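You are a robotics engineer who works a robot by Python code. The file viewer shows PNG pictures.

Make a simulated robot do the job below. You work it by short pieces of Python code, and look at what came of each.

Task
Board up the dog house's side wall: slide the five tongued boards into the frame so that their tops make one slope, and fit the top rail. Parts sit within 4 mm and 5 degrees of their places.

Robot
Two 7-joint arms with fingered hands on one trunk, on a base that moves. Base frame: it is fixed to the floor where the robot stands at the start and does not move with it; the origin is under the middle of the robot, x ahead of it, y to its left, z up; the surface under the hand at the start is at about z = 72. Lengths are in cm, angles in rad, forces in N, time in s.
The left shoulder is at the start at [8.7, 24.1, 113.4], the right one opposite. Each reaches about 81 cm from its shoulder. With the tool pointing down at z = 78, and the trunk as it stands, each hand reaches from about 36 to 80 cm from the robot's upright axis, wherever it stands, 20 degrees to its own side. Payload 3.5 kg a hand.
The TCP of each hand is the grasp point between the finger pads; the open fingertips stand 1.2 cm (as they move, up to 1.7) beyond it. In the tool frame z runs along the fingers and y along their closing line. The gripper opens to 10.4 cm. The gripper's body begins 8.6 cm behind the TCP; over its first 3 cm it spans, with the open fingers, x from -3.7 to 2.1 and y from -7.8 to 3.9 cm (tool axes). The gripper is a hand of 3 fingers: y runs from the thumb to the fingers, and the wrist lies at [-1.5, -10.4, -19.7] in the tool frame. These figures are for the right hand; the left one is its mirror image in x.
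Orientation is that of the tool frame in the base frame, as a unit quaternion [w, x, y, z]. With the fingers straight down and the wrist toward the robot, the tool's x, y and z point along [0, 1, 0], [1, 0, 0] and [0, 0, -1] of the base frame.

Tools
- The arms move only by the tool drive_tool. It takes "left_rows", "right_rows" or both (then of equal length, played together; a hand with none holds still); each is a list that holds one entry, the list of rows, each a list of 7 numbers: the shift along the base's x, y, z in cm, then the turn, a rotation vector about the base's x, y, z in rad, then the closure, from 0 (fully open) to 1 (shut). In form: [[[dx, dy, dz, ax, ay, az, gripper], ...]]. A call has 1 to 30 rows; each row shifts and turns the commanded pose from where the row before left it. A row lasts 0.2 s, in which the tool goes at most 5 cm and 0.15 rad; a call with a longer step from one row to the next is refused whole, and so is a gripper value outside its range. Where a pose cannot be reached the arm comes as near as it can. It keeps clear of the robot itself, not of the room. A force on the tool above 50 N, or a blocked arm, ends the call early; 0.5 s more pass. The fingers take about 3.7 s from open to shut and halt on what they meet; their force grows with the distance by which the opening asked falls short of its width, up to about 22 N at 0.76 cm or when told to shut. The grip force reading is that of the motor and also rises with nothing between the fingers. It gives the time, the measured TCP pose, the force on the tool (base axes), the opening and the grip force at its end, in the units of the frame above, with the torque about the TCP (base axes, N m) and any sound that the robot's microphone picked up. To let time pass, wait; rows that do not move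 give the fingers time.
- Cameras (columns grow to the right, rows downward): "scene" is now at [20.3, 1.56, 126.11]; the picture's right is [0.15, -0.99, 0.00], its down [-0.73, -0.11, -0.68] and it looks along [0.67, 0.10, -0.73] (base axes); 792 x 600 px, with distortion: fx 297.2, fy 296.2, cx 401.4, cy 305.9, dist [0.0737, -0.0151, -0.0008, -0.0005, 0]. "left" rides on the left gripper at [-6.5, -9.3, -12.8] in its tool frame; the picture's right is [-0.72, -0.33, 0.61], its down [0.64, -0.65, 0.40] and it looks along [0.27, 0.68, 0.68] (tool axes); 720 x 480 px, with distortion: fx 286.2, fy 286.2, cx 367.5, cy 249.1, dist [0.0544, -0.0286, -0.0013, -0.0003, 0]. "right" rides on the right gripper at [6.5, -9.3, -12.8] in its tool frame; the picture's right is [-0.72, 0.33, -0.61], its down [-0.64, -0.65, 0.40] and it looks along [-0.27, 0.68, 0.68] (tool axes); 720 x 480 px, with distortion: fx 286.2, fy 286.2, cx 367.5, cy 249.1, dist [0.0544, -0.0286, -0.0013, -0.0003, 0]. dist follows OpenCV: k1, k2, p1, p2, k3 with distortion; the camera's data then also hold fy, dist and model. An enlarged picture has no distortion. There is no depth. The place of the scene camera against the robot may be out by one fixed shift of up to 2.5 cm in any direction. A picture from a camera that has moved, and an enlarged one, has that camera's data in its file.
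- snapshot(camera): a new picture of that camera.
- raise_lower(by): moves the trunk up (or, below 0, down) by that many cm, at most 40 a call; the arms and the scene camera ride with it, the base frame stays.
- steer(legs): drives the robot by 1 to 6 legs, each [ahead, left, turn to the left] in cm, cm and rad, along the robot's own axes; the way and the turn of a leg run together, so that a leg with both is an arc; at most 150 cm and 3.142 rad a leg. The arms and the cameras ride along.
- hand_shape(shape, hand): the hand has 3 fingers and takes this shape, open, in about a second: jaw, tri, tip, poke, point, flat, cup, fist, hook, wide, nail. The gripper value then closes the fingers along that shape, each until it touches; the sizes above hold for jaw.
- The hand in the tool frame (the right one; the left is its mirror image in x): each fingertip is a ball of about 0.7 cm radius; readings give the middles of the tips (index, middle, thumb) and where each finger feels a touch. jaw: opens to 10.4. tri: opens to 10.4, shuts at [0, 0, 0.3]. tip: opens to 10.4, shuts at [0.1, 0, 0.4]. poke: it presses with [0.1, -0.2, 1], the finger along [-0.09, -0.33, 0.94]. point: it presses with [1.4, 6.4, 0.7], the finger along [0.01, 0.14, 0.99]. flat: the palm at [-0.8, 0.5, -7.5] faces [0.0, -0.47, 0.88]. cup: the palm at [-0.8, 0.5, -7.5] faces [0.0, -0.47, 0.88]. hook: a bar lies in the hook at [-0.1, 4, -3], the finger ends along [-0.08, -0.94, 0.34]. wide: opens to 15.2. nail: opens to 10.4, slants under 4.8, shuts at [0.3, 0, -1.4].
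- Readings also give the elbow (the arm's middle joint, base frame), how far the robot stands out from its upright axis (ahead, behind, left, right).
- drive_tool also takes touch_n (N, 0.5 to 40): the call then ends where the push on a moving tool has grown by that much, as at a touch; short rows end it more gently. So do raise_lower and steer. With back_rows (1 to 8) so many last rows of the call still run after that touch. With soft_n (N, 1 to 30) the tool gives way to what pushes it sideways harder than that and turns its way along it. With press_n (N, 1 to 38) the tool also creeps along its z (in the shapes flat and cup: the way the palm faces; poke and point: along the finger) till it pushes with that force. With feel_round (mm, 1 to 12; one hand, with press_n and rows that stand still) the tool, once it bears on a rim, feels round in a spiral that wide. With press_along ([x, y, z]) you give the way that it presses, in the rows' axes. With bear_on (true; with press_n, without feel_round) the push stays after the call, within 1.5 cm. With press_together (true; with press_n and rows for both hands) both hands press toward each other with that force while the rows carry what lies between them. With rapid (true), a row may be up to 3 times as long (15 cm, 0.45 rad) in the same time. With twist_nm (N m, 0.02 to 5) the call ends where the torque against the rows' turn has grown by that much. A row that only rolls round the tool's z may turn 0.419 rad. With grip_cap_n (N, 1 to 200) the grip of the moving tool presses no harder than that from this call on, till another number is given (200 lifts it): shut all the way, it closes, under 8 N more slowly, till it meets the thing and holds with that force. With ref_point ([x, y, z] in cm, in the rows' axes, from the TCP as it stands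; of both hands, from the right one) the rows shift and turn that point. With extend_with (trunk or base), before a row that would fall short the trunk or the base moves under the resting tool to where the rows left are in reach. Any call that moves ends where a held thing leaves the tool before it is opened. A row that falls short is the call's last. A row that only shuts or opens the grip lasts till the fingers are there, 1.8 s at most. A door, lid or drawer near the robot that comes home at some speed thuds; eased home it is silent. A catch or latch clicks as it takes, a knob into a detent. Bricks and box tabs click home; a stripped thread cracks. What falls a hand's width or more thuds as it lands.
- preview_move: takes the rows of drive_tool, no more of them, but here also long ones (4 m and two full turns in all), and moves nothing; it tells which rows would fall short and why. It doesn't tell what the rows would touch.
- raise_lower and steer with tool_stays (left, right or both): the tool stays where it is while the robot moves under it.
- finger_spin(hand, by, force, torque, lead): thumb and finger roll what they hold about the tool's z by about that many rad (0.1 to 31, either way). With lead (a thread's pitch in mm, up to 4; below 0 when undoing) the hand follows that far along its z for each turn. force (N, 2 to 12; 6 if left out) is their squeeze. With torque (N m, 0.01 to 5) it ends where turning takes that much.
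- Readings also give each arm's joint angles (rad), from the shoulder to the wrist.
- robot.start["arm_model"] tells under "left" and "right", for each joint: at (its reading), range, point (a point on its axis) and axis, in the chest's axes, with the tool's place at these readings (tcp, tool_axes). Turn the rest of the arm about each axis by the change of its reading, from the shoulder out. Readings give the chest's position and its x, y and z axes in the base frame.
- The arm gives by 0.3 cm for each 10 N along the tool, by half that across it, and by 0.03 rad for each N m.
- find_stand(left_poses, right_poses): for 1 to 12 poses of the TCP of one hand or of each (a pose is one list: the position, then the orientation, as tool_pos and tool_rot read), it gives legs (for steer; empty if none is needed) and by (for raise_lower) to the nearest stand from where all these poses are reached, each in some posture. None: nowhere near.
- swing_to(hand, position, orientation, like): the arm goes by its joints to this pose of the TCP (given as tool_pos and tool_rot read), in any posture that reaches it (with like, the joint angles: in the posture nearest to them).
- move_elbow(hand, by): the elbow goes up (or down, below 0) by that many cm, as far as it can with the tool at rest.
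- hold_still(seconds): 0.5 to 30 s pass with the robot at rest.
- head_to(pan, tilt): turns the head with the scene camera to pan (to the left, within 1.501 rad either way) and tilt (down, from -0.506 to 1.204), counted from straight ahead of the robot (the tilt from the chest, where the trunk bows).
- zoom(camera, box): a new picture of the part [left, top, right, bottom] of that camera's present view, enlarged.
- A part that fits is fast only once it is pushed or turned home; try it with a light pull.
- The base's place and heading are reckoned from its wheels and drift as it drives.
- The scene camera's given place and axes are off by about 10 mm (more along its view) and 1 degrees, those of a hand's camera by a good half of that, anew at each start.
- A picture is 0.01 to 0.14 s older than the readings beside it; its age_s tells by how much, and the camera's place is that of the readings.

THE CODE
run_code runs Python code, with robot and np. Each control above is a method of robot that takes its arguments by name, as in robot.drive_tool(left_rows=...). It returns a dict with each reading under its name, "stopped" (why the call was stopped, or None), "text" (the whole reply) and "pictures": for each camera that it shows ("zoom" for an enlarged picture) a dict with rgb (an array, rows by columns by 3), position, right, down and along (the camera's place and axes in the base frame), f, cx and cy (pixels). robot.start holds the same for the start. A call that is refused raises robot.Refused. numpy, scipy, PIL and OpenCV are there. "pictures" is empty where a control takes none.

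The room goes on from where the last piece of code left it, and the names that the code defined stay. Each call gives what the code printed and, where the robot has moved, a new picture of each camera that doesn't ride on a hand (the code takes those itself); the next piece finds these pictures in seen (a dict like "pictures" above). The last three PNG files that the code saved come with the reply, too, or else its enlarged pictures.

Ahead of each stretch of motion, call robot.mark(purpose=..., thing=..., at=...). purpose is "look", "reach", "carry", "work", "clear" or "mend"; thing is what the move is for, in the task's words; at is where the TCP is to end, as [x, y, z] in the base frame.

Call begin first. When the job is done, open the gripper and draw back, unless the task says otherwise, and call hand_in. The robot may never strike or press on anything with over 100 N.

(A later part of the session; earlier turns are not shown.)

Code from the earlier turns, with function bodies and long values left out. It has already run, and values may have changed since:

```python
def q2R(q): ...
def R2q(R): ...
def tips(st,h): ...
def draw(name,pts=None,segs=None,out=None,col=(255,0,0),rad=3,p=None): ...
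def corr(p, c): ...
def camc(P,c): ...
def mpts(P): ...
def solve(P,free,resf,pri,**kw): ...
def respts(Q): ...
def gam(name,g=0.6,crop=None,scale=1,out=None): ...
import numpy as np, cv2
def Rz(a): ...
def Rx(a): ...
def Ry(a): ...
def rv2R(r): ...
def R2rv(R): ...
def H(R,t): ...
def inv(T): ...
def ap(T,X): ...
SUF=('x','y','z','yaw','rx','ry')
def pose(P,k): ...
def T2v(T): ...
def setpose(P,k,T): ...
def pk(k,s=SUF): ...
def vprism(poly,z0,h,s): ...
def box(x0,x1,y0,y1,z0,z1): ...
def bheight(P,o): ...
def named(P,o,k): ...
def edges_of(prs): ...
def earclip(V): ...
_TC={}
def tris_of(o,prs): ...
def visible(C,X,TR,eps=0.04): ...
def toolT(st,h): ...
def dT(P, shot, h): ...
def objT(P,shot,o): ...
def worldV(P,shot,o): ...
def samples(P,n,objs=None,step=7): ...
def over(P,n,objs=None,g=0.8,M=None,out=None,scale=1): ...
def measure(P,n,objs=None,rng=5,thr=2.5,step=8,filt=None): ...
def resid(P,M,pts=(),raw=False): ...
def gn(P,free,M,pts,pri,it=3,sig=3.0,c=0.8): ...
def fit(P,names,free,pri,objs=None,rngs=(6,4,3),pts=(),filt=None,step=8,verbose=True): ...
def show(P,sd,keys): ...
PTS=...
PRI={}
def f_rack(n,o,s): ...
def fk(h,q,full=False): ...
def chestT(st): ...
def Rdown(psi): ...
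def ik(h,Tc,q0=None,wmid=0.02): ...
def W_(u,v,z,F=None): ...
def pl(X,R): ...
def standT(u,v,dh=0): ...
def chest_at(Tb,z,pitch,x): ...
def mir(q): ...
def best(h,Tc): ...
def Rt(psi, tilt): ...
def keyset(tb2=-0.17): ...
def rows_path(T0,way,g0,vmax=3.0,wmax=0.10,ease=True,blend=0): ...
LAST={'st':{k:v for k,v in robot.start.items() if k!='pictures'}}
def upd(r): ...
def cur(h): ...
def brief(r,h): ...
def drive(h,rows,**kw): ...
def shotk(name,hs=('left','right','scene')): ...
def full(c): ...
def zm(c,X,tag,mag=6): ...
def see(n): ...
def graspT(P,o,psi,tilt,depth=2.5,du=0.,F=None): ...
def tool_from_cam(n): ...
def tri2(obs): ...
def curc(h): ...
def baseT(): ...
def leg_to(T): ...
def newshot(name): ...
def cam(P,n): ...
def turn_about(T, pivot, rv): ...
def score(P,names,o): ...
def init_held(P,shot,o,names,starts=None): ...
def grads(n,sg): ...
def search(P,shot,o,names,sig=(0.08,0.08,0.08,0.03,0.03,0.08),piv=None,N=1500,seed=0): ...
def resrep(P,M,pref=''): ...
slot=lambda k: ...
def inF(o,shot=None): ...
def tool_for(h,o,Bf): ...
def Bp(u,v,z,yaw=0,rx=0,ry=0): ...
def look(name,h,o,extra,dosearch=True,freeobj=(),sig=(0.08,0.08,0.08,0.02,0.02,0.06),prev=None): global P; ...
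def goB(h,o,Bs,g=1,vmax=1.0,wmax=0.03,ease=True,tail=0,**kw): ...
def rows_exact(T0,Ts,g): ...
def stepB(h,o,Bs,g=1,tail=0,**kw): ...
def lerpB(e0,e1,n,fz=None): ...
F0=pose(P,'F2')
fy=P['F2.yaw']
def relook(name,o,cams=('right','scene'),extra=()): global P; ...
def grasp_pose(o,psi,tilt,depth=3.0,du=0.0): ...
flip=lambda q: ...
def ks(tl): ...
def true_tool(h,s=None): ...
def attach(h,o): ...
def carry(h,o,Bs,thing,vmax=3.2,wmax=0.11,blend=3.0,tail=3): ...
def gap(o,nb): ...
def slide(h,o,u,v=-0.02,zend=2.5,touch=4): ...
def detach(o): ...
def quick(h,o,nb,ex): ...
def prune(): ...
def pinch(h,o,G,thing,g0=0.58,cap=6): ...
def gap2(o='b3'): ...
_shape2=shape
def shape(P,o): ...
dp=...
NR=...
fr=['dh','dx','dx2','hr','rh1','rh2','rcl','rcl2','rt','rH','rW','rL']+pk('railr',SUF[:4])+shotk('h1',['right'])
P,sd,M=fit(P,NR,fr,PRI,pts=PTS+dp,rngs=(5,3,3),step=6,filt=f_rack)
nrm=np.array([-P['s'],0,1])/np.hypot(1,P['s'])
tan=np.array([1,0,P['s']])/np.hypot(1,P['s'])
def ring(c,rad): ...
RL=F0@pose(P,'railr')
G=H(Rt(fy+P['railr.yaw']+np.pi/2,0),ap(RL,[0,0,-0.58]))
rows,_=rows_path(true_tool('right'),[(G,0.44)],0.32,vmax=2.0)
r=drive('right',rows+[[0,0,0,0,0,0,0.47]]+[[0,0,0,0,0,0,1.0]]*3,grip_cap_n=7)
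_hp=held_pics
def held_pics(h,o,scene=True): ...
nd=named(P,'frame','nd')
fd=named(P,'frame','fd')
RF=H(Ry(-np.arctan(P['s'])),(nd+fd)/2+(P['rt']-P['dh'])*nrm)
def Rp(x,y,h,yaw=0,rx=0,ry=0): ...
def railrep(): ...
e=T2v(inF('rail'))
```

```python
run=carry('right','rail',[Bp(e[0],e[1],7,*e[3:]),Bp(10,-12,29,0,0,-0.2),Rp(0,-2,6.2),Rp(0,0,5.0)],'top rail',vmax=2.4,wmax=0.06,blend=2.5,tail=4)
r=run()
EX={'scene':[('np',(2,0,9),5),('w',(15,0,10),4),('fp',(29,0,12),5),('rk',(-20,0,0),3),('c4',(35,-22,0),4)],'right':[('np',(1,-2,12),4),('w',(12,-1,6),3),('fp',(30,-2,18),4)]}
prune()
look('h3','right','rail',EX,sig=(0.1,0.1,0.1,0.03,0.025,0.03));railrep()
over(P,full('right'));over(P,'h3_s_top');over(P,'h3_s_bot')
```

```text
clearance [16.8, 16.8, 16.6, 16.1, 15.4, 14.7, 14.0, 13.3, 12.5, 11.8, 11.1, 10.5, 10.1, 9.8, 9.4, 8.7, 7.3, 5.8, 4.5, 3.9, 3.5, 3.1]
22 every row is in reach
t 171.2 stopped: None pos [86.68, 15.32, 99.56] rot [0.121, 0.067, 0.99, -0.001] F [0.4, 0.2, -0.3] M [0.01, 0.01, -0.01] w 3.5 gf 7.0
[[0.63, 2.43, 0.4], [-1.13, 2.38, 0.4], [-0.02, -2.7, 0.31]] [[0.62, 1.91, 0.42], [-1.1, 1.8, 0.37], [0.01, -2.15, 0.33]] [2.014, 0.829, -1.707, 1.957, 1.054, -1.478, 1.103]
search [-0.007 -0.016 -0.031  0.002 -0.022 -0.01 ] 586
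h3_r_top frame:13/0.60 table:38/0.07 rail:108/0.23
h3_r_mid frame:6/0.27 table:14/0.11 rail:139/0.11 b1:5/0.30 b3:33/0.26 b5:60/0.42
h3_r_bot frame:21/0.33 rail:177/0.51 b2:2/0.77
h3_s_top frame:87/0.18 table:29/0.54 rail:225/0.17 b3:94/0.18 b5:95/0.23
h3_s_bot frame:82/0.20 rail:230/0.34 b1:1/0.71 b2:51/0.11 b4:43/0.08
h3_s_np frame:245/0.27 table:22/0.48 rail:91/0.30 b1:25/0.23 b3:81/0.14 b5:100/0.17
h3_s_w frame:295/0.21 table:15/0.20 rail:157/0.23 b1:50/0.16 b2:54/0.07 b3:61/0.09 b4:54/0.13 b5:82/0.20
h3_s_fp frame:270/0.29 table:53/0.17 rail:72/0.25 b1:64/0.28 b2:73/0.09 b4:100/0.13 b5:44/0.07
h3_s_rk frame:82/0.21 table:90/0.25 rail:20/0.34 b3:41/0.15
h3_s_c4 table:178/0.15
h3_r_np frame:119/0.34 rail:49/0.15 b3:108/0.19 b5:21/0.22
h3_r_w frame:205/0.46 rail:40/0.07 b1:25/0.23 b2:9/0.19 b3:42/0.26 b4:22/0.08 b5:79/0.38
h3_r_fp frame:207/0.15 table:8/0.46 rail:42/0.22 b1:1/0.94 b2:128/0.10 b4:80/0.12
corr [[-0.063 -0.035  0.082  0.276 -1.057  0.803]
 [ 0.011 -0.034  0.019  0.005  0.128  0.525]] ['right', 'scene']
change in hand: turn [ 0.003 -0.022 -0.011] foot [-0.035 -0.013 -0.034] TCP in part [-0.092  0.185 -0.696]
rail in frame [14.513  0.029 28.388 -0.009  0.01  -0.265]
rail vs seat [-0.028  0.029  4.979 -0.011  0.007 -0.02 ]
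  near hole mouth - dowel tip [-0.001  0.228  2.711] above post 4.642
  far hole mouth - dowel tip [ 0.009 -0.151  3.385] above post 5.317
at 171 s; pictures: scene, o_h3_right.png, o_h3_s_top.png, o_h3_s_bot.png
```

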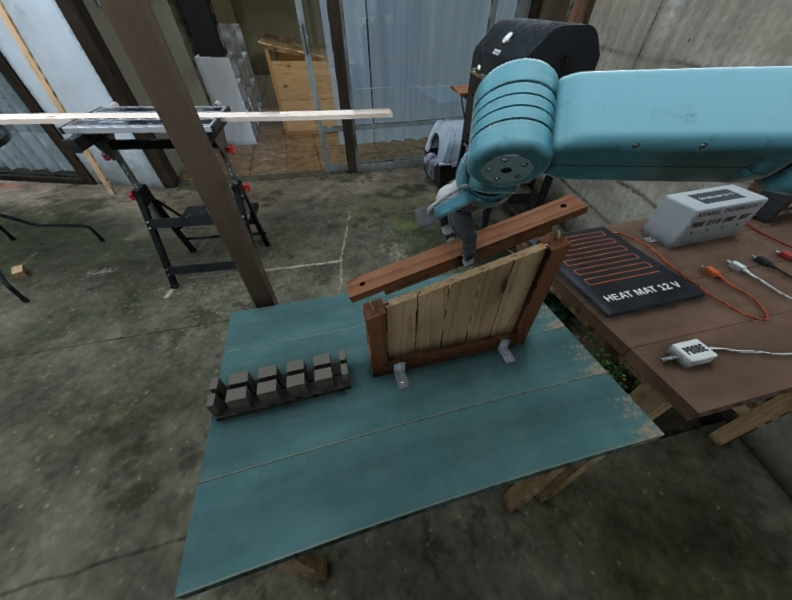

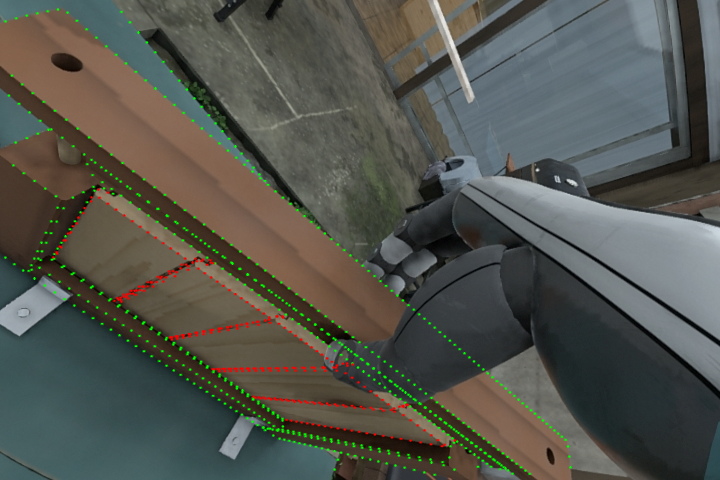

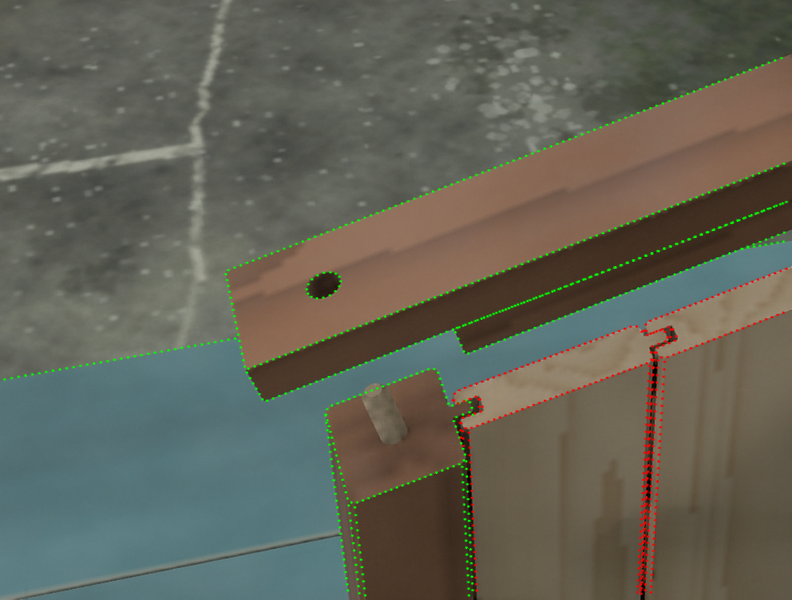

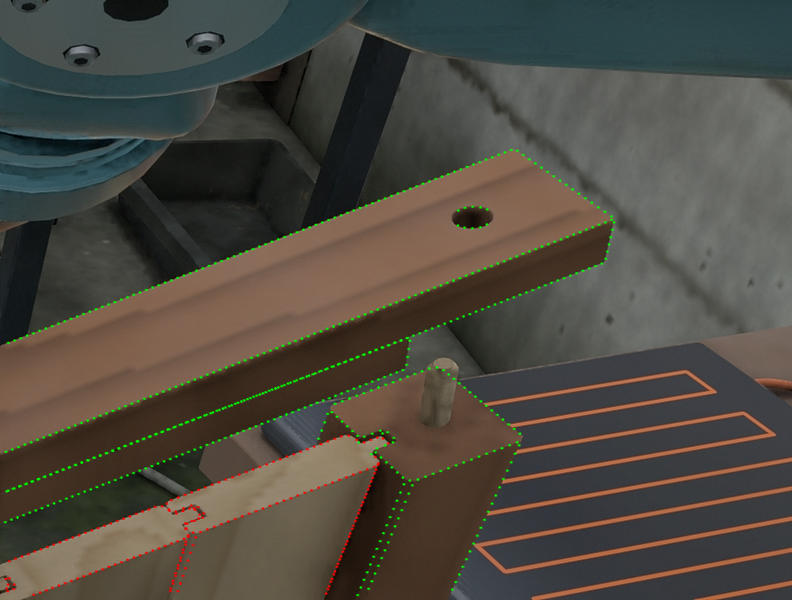

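```python
def lerpR(e0,e1,n): return [Rp(*(np.array(e0)+(np.array(e1)-np.array(e0))*f)) for f in np.arange(1,n+1)/n]
robot.mark(purpose='work',thing='top rail onto the dowels',at=[float(x) for x in tool_for('right','rail',RF)[:3,3]])
e=railrep()
r=stepB('right','rail',lerpR(e,[0,0,2.6,0,0,0],4)+[Rp(0,0,2.3)],tail=3,touch_n=2.5);print(r['right_fingertips'],r.get('right_mean force'))
look('h4','right','rail',EX,sig=(0.06,0.06,0.06,0.01,0.008,0.008));railrep()
over(P,'h4_s_top');over(P,'h4_s_bot');over(P,'h4_r_bot')
```

```text
rail vs seat [-0.028  0.029  4.979 -0.011  0.007 -0.02 ]
  near hole mouth - dowel tip [-0.001  0.228  2.711] above post 4.642
  far hole mouth - dowel tip [ 0.009 -0.151  3.385] above post 5.317
t 173.1 stopped: None pos [87.33, 15.14, 96.9] rot [0.11, 0.061, 0.992, -0.005] F [-0.3, 0.2, -1.5] M [-0.01, 0.01, 0.02] w 3.5 gf 7.2
[[0.63, 2.43, 0.4], [-1.13, 2.38, 0.4], [0.0, -2.71, 0.29]] [-0.07, 0.1, -1.03]
search [-0.02   0.001 -0.01   0.002 -0.001 -0.001] 558
h4_r_top frame:22/0.36 table:33/0.10 rail:109/0.28
h4_r_mid frame:16/0.26 table:32/0.11 rail:143/0.19 b1:4/0.20 b3:23/0.09 b5:29/0.26
h4_r_bot frame:29/0.33 rail:172/0.45 b2:4/0.52
h4_s_top frame:97/0.13 table:24/0.61 rail:191/0.10 b1:6/0.46 b3:69/0.12 b5:101/0.19
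h4_s_bot frame:83/0.24 rail:225/0.28 b1:3/0.24 b2:29/0.20 b4:31/0.09
h4_s_np frame:224/0.31 table:23/0.57 rail:91/0.16 b1:22/0.09 b3:55/0.10 b5:81/0.18
h4_s_w frame:286/0.21 table:3/0.18 rail:147/0.15 b1:38/0.11 b2:45/0.08 b3:43/0.11 b4:33/0.14 b5:61/0.22
h4_s_fp frame:266/0.24 table:38/0.11 rail:96/0.26 b1:40/0.10 b2:60/0.09 b4:74/0.10 b5:32/0.16
h4_s_rk frame:71/0.15 table:91/0.25 rail:31/0.04 b3:32/0.13
h4_s_c4 frame:1/1.79 table:179/0.17
h4_r_np frame:110/0.54 rail:60/0.26 b3:42/0.19 b5:13/0.35
h4_r_w frame:209/0.50 rail:48/0.06 b1:18/0.16 b2:4/0.13 b3:34/0.18 b4:29/0.25 b5:37/0.31
h4_r_fp frame:187/0.12 table:8/0.66 rail:63/0.27 b1:2/0.86 b2:99/0.10 b4:50/0.25
corr [[ 0.015 -0.048  0.009 -1.315 -2.328  0.167]
 [ 0.005 -0.019  0.031 -0.158  0.184  0.285]] ['right', 'scene']
change in hand: turn [ 0.    -0.001 -0.   ] foot [-0.005 -0.001 -0.003] TCP in part [-0.087  0.185 -0.693]
rail in frame [15.118  0.018 25.803 -0.    -0.002 -0.245]
rail vs seat [-0.068  0.018  2.325  0.    -0.002  0.   ]
  near hole mouth - dowel tip [-0.071  0.015  0.395] above post 2.327
  far hole mouth - dowel tip [-0.053  0.016  0.391] above post 2.323
at 173 s; pictures: scene, o_h4_s_top.png, o_h4_s_bot.png, o_h4_r_bot.png
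```

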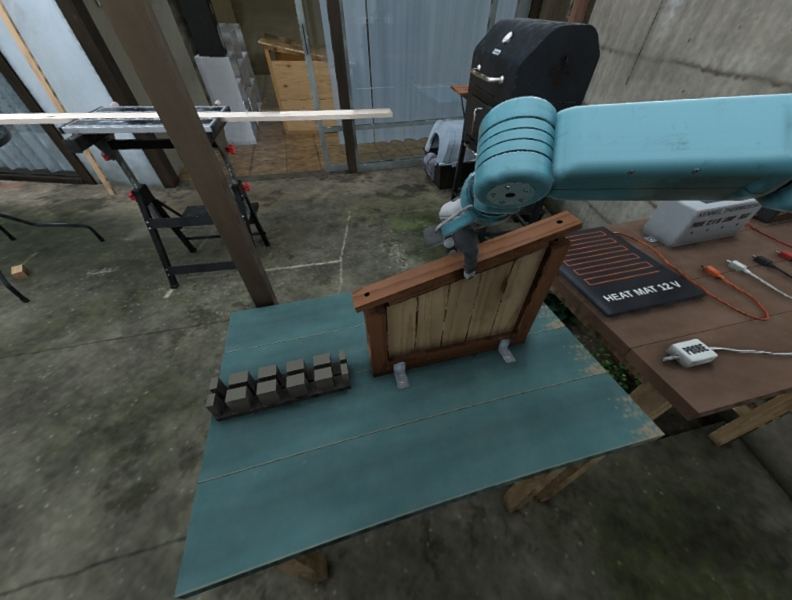

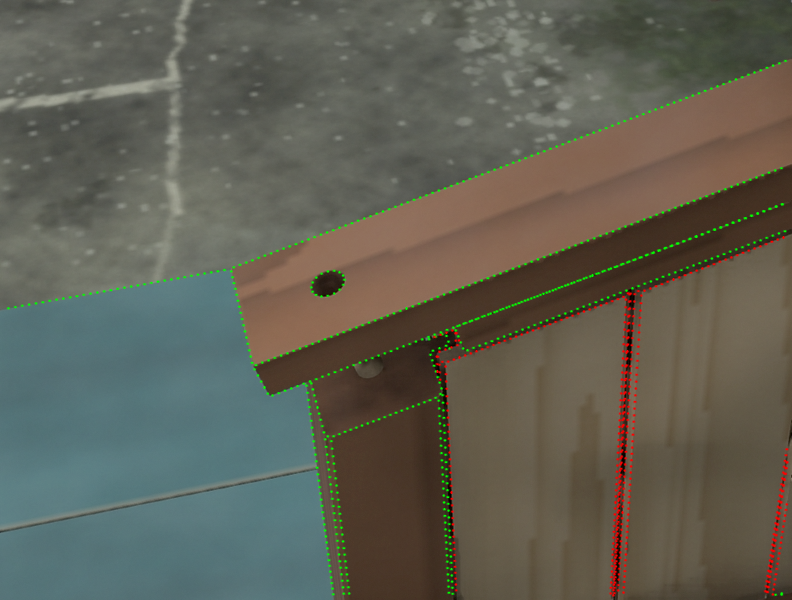

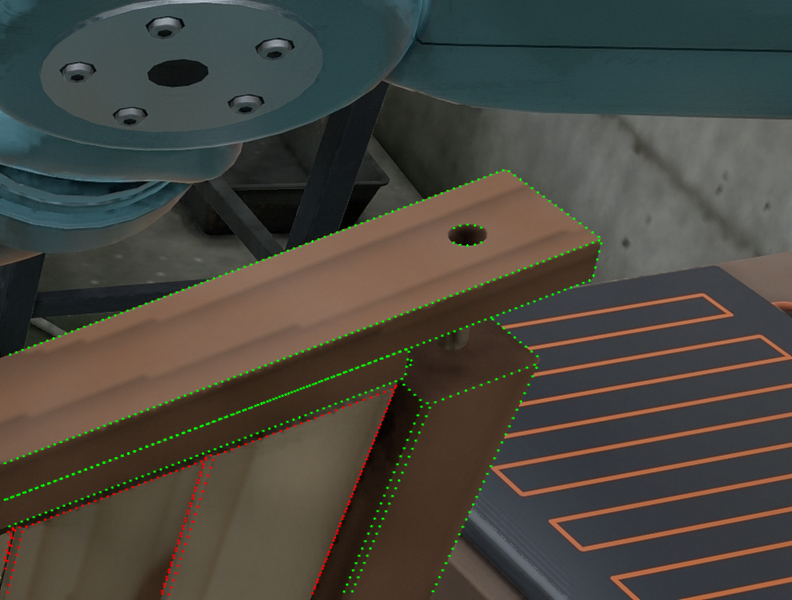

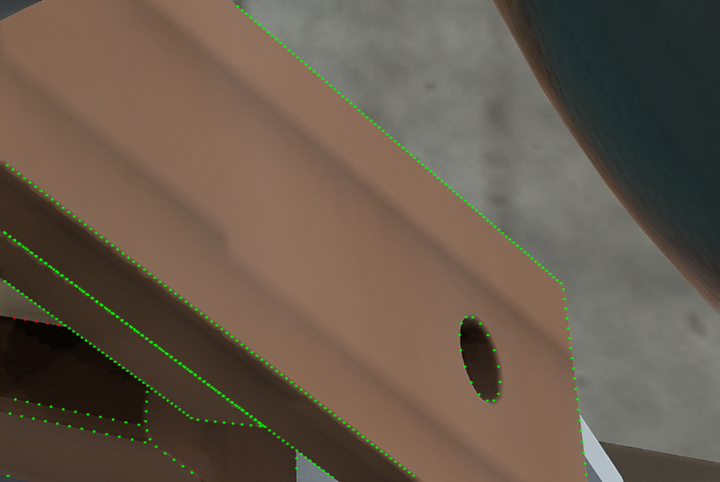

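```python
e=railrep()
r=stepB('right','rail',[Rp(-0.005,0.005,h,*e[3:]) for h in (2.15,1.9,1.65,1.35,1.05,0.75,0.45,0.2,0.0,-0.12,-0.22)],tail=2,touch_n=5);print(r['right_fingertips'],r.get('right_mean force'));print([l for l in r['text'].split('\n') if 'sound' in l or 'heard' in l])
look('h5','right','rail',EX,sig=(0.06,0.06,0.12,0.015,0.015,0.008));railrep()
see('h5_s_top');see('h5_s_bot');over(P,full('right'))
```

```text
rail vs seat [-0.068  0.018  2.325  0.    -0.002  0.   ]
  near hole mouth - dowel tip [-0.071  0.015  0.395] above post 2.327
  far hole mouth - dowel tip [-0.053  0.016  0.391] above post 2.323
t 175.9 stopped: None pos [87.93, 15.0, 94.63] rot [0.11, 0.061, 0.992, -0.004] F [-1.6, 0.9, 3.4] M [0.01, -0.02, 0.02] w 3.29 gf 7.0
[[0.52, 2.3, 0.41], [-1.13, 2.38, 0.4], [0.01, -2.71, 0.35]] [-1.85, 0.32, 3.5]
[]
search [ 0.066  0.006  0.023 -0.005 -0.001  0.003] 560
h5_r_top frame:18/0.17 table:26/0.06 rail:97/0.27
h5_r_mid frame:30/0.22 table:43/0.06 rail:144/0.20 b1:13/0.38 b3:30/0.14 b5:38/0.20
h5_r_bot frame:38/0.19 rail:154/0.35 b2:2/0.34
h5_s_top frame:124/0.14 table:58/0.35 rail:206/0.14 b1:26/1.32 b3:42/0.16 b5:78/0.23
h5_s_bot frame:84/0.13 rail:213/0.29 b2:10/0.31 b4:2/0.15
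h5_s_np frame:205/0.28 table:53/0.19 rail:159/0.14 b1:17/0.16 b3:34/0.12 b5:55/0.14
h5_s_w frame:268/0.21 table:26/0.09 rail:228/0.16 b1:29/0.13 b2:26/0.07 b3:27/0.12 b4:15/0.17 b5:38/0.13
h5_s_fp frame:250/0.26 table:38/0.14 rail:168/0.31 b1:31/0.13 b2:39/0.08 b4:40/0.11 b5:23/0.13
h5_s_rk frame:60/0.18 table:92/0.24 rail:48/0.06 b3:18/0.09
h5_s_c4 frame:1/1.54 table:180/0.12
h5_r_np frame:83/0.18 rail:77/0.29 b3:25/1.28
h5_r_w frame:195/0.51 rail:57/0.11 b1:16/0.50 b2:3/0.55 b3:43/0.14 b4:35/0.32 b5:57/0.19
h5_r_fp frame:180/0.08 table:7/0.30 rail:84/0.28 b2:85/0.11 b4:35/0.33
corr [[ 0.008  0.006 -0.01  -0.815 -1.759  0.762]
 [-0.009 -0.023  0.043  0.006  0.069  0.13 ]] ['right', 'scene']
change in hand: turn [-0.004 -0.001  0.002] foot [0.058 0.01  0.025] TCP in part [-0.146  0.179 -0.717]
rail in frame [15.804 -0.014 23.593  0.    -0.005 -0.245]
rail vs seat [ 0.062 -0.014  0.014  0.001 -0.004 -0.001]
  near hole mouth - dowel tip [ 0.06  -0.043 -1.926] above post 0.005
  far hole mouth - dowel tip [ 0.078  0.004 -1.908] above post 0.023
at 176 s; pictures: scene, h5_s_top.png, h5_s_bot.png, o_h5_right.png
```

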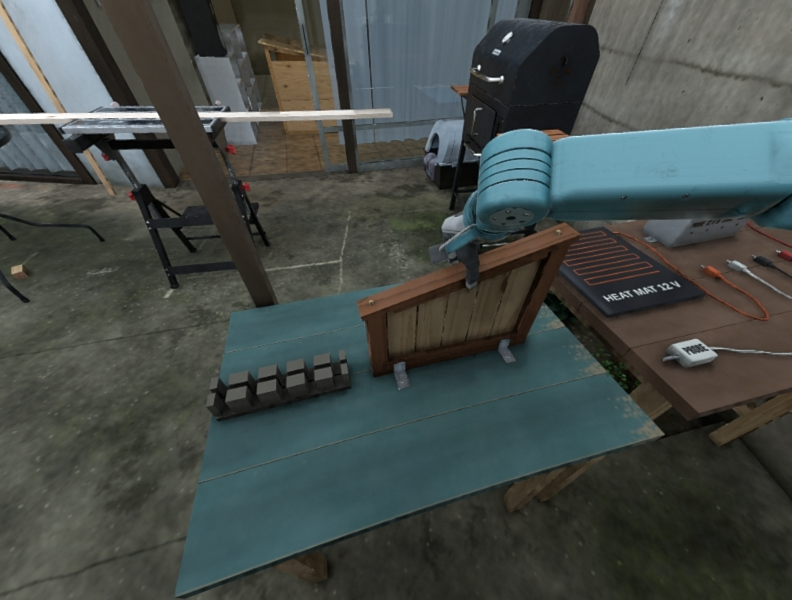

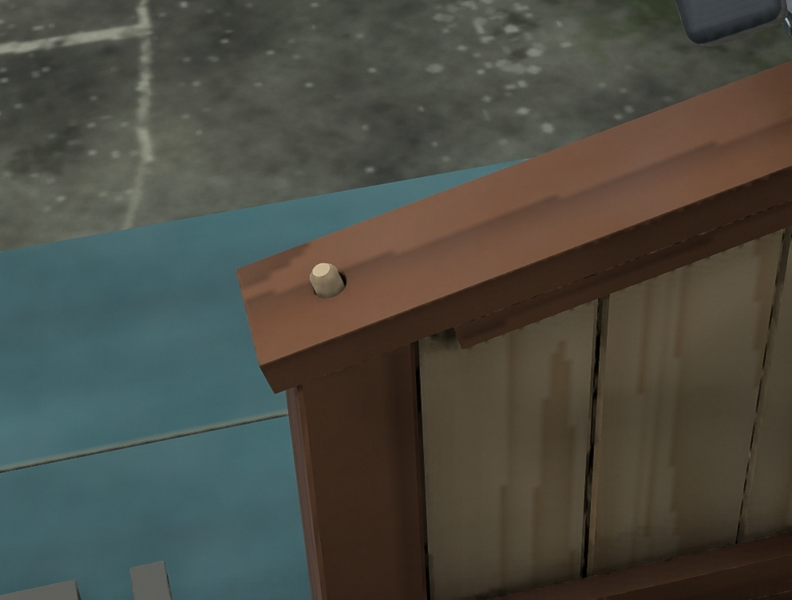

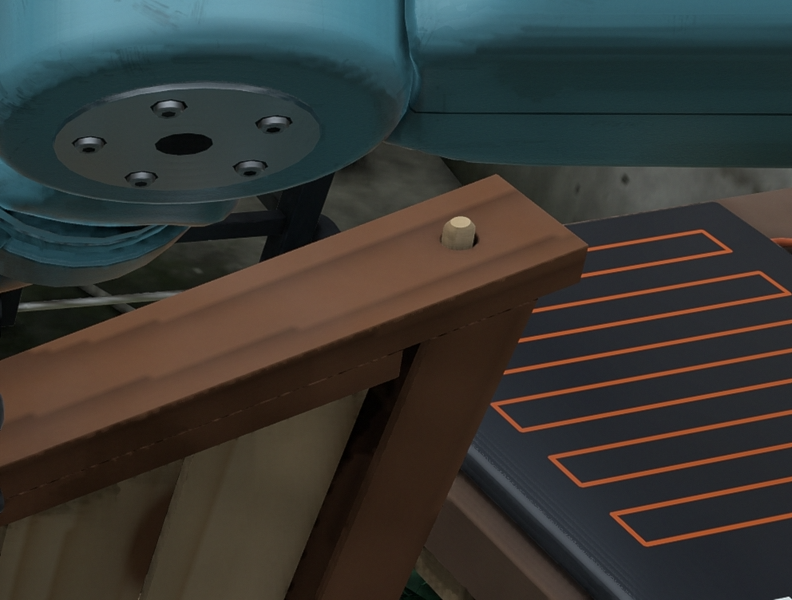

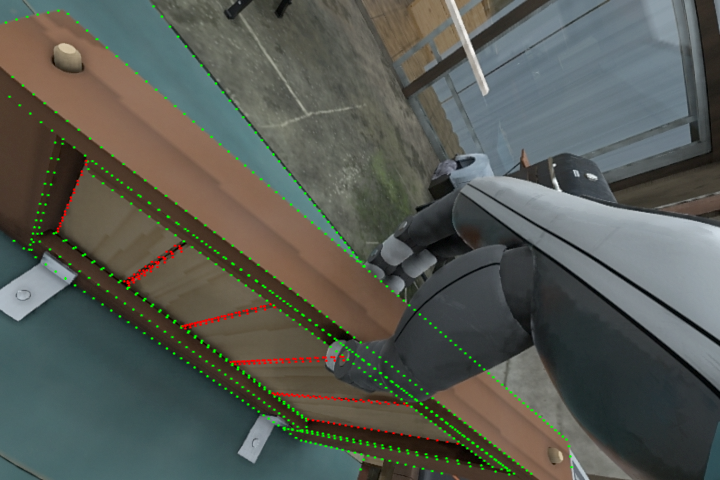

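```python
detach('rail')
T0=true_tool('right')
U=T0.copy();U[:3,3]+=-6*T0[:3,2]
U2=H(Rt(fy+np.pi/2,0.1),W_(20,-12,42))
rows,poses=rows_path(T0,[(U,0.25),(U2,0.0)],0.32,vmax=3.0,wmax=0.1,blend=2.0)
pv=robot.preview_move(right_rows=[rows])['text'];print(pv);assert 'every row' in pv
robot.mark(purpose='clear',thing='top rail',at=[float(x) for x in U2[:3,3]])
r=drive('right',[[0,0,0,0,0,0,0.32]])
assert r['right_gripper_width']>6
r=drive('right',rows+[[0,0,0,0,0,0,0]])
prune()
look('z1','right',None,{'scene':[('np',(1,0,16),6),('nf',(3,0,6),6),('w',(15,0,8),5),('wt',(15,0,19),5),('fp',(30,0,23),6),('ff',(28,0,8),5),('rk',(-20,0,0),3),('c4',(35,-22,0),4)],'right':[('np',(1,0,17),4),('nf',(4,-1,5),4),('w',(14,-1,10),4),('wt',(14,0,22),4),('ff',(26,-1,6),4)]},freeobj=['rail','b3','b5','b1','b4','b2'])
railrep()
for k,o in enumerate(['b3','b5','b1','b4','b2']): print(o,'off place (cm, rad)',T2v(inF(o))-[slot(k),0,2.235,0,0,0])
see(full('right'));see(zm('scene',W_(15,0,13),'all',2.8))
```

```text
every row is in reach
right fingertips at the last pose, as now bent (base frame): [[90.4, 4.8, 113.2], [92.0, 4.7, 113.4], [90.2, -0.2, 113.4]]
t 178.3 stopped: None pos [87.92, 15.0, 94.66] rot [0.11, 0.061, 0.992, -0.005] F [-0.1, -0.5, 1.0] M [0.03, -0.02, -0.02] w 6.76 gf 0.0
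t 181.0 stopped: None pos [90.58, 2.36, 113.62] rot [0.052, 0.068, 0.996, -0.005] F [-0.1, 0.2, -0.7] M [0.03, 0.0, -0.01] w 9.65 gf 0.0
z1_s_np frame:181/0.17 table:60/0.42 rail:194/0.14 b1:18/0.68 b3:43/0.10 b5:73/0.16
z1_s_nf frame:255/0.23 rail:101/0.08 b1:26/0.26 b3:44/0.17 b5:82/0.18
z1_s_w frame:269/0.31 table:18/0.32 rail:181/0.12 b1:34/0.09 b2:36/0.11 b3:34/0.28 b4:48/0.09 b5:55/0.15
z1_s_wt frame:132/0.17 table:14/0.08 rail:278/0.17 b1:33/0.08 b2:36/0.11 b3:28/0.21 b4:48/0.06 b5:51/0.14
z1_s_fp frame:94/0.13 table:6/0.12 rail:232/0.21 b1:7/0.14 b2:18/0.22 b4:23/0.08
z1_s_ff frame:244/0.25 table:32/0.08 rail:148/0.17 b1:34/0.07 b2:36/0.12 b4:50/0.09 b5:25/0.12
z1_s_rk frame:57/0.16 table:91/0.19 rail:46/0.09 b3:18/0.18
z1_s_c4 frame:1/0.85 table:179/0.10
z1_r_np frame:54/0.22 table:21/0.11 rail:154/0.15 b3:29/0.10 b5:6/0.19
z1_r_nf frame:161/0.33 rail:100/0.10 b1:13/0.08 b3:43/0.16 b5:30/0.11
z1_r_w frame:186/0.40 table:10/0.22 rail:139/0.18 b1:19/0.08 b2:19/0.12 b3:34/0.10 b4:28/0.08 b5:34/0.18
z1_r_wt frame:61/0.44 table:55/0.15 rail:220/0.13 b1:19/0.08 b3:25/0.07 b4:14/0.09 b5:36/0.09
z1_r_ff frame:247/0.34 table:26/0.16 rail:105/0.13 b1:12/0.27 b2:21/0.11 b4:26/0.12 b5:8/0.19
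corr [[ 0.003 -0.021  0.049 -0.056  0.265  0.287]
 [-0.001 -0.047  0.118  0.146 -1.957  0.873]] ['scene', 'right']
rail in frame [15.81   0.002 23.576  0.001 -0.    -0.246]
b3 in frame [ 4.701  0.041  2.248 -0.005  0.002  0.   ]
b5 in frame [10.447  0.035  2.239  0.007  0.002  0.001]
b1 in frame [16.066  0.036  2.23  -0.006  0.001  0.001]
b4 in frame [21.691 -0.048  2.241  0.003  0.    -0.   ]
b2 in frame [27.289 -0.049  2.234  0.001  0.001 -0.   ]
rail vs seat [ 0.063  0.002 -0.004  0.001  0.    -0.001]
  near hole mouth - dowel tip [ 0.061 -0.016 -1.948] above post -0.016
  far hole mouth - dowel tip [ 0.08   0.02  -1.923] above post 0.008
b3 off place (cm, rad) [ 0.134  0.041  0.013 -0.005  0.002  0.   ]
b5 off place (cm, rad) [0.207 0.035 0.004 0.007 0.002 0.001]
b1 off place (cm, rad) [ 0.153  0.036 -0.005 -0.006  0.001  0.001]
b4 off place (cm, rad) [ 0.105 -0.048  0.006  0.003  0.    -0.   ]
b2 off place (cm, rad) [ 0.03  -0.049 -0.001  0.001  0.001 -0.   ]
at 188 s; pictures: scene, z1_right.png, z1_s_all.png
```

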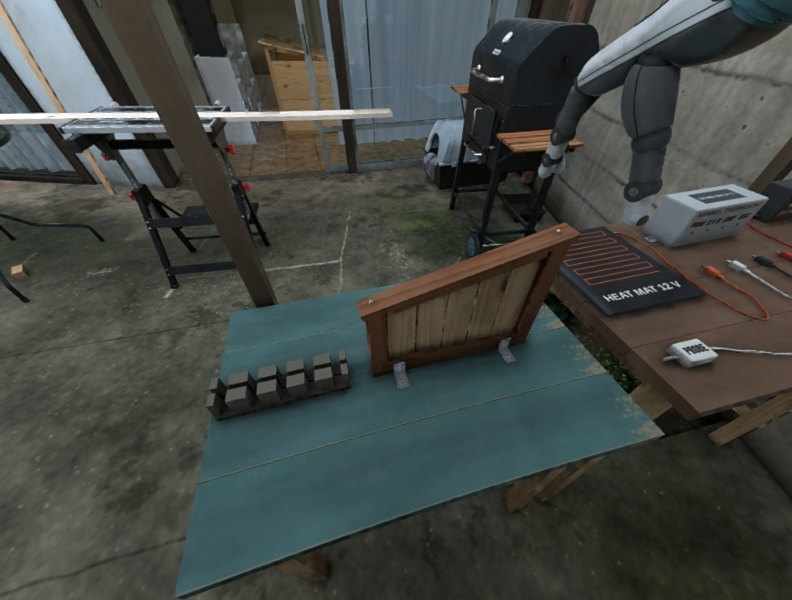

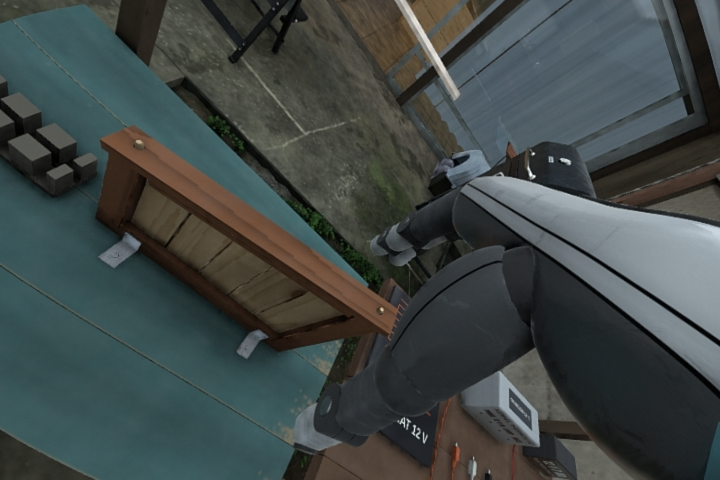

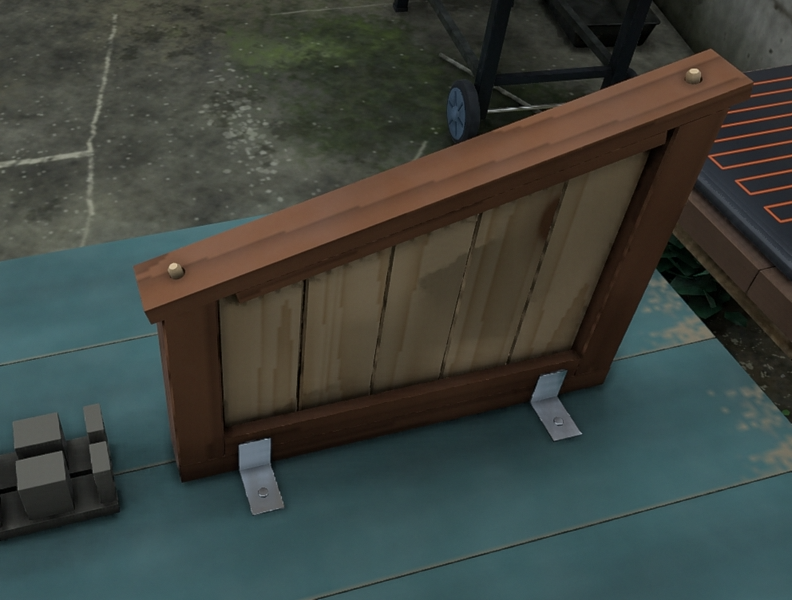

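Request:
hand_in()

```text
Handed in.
```

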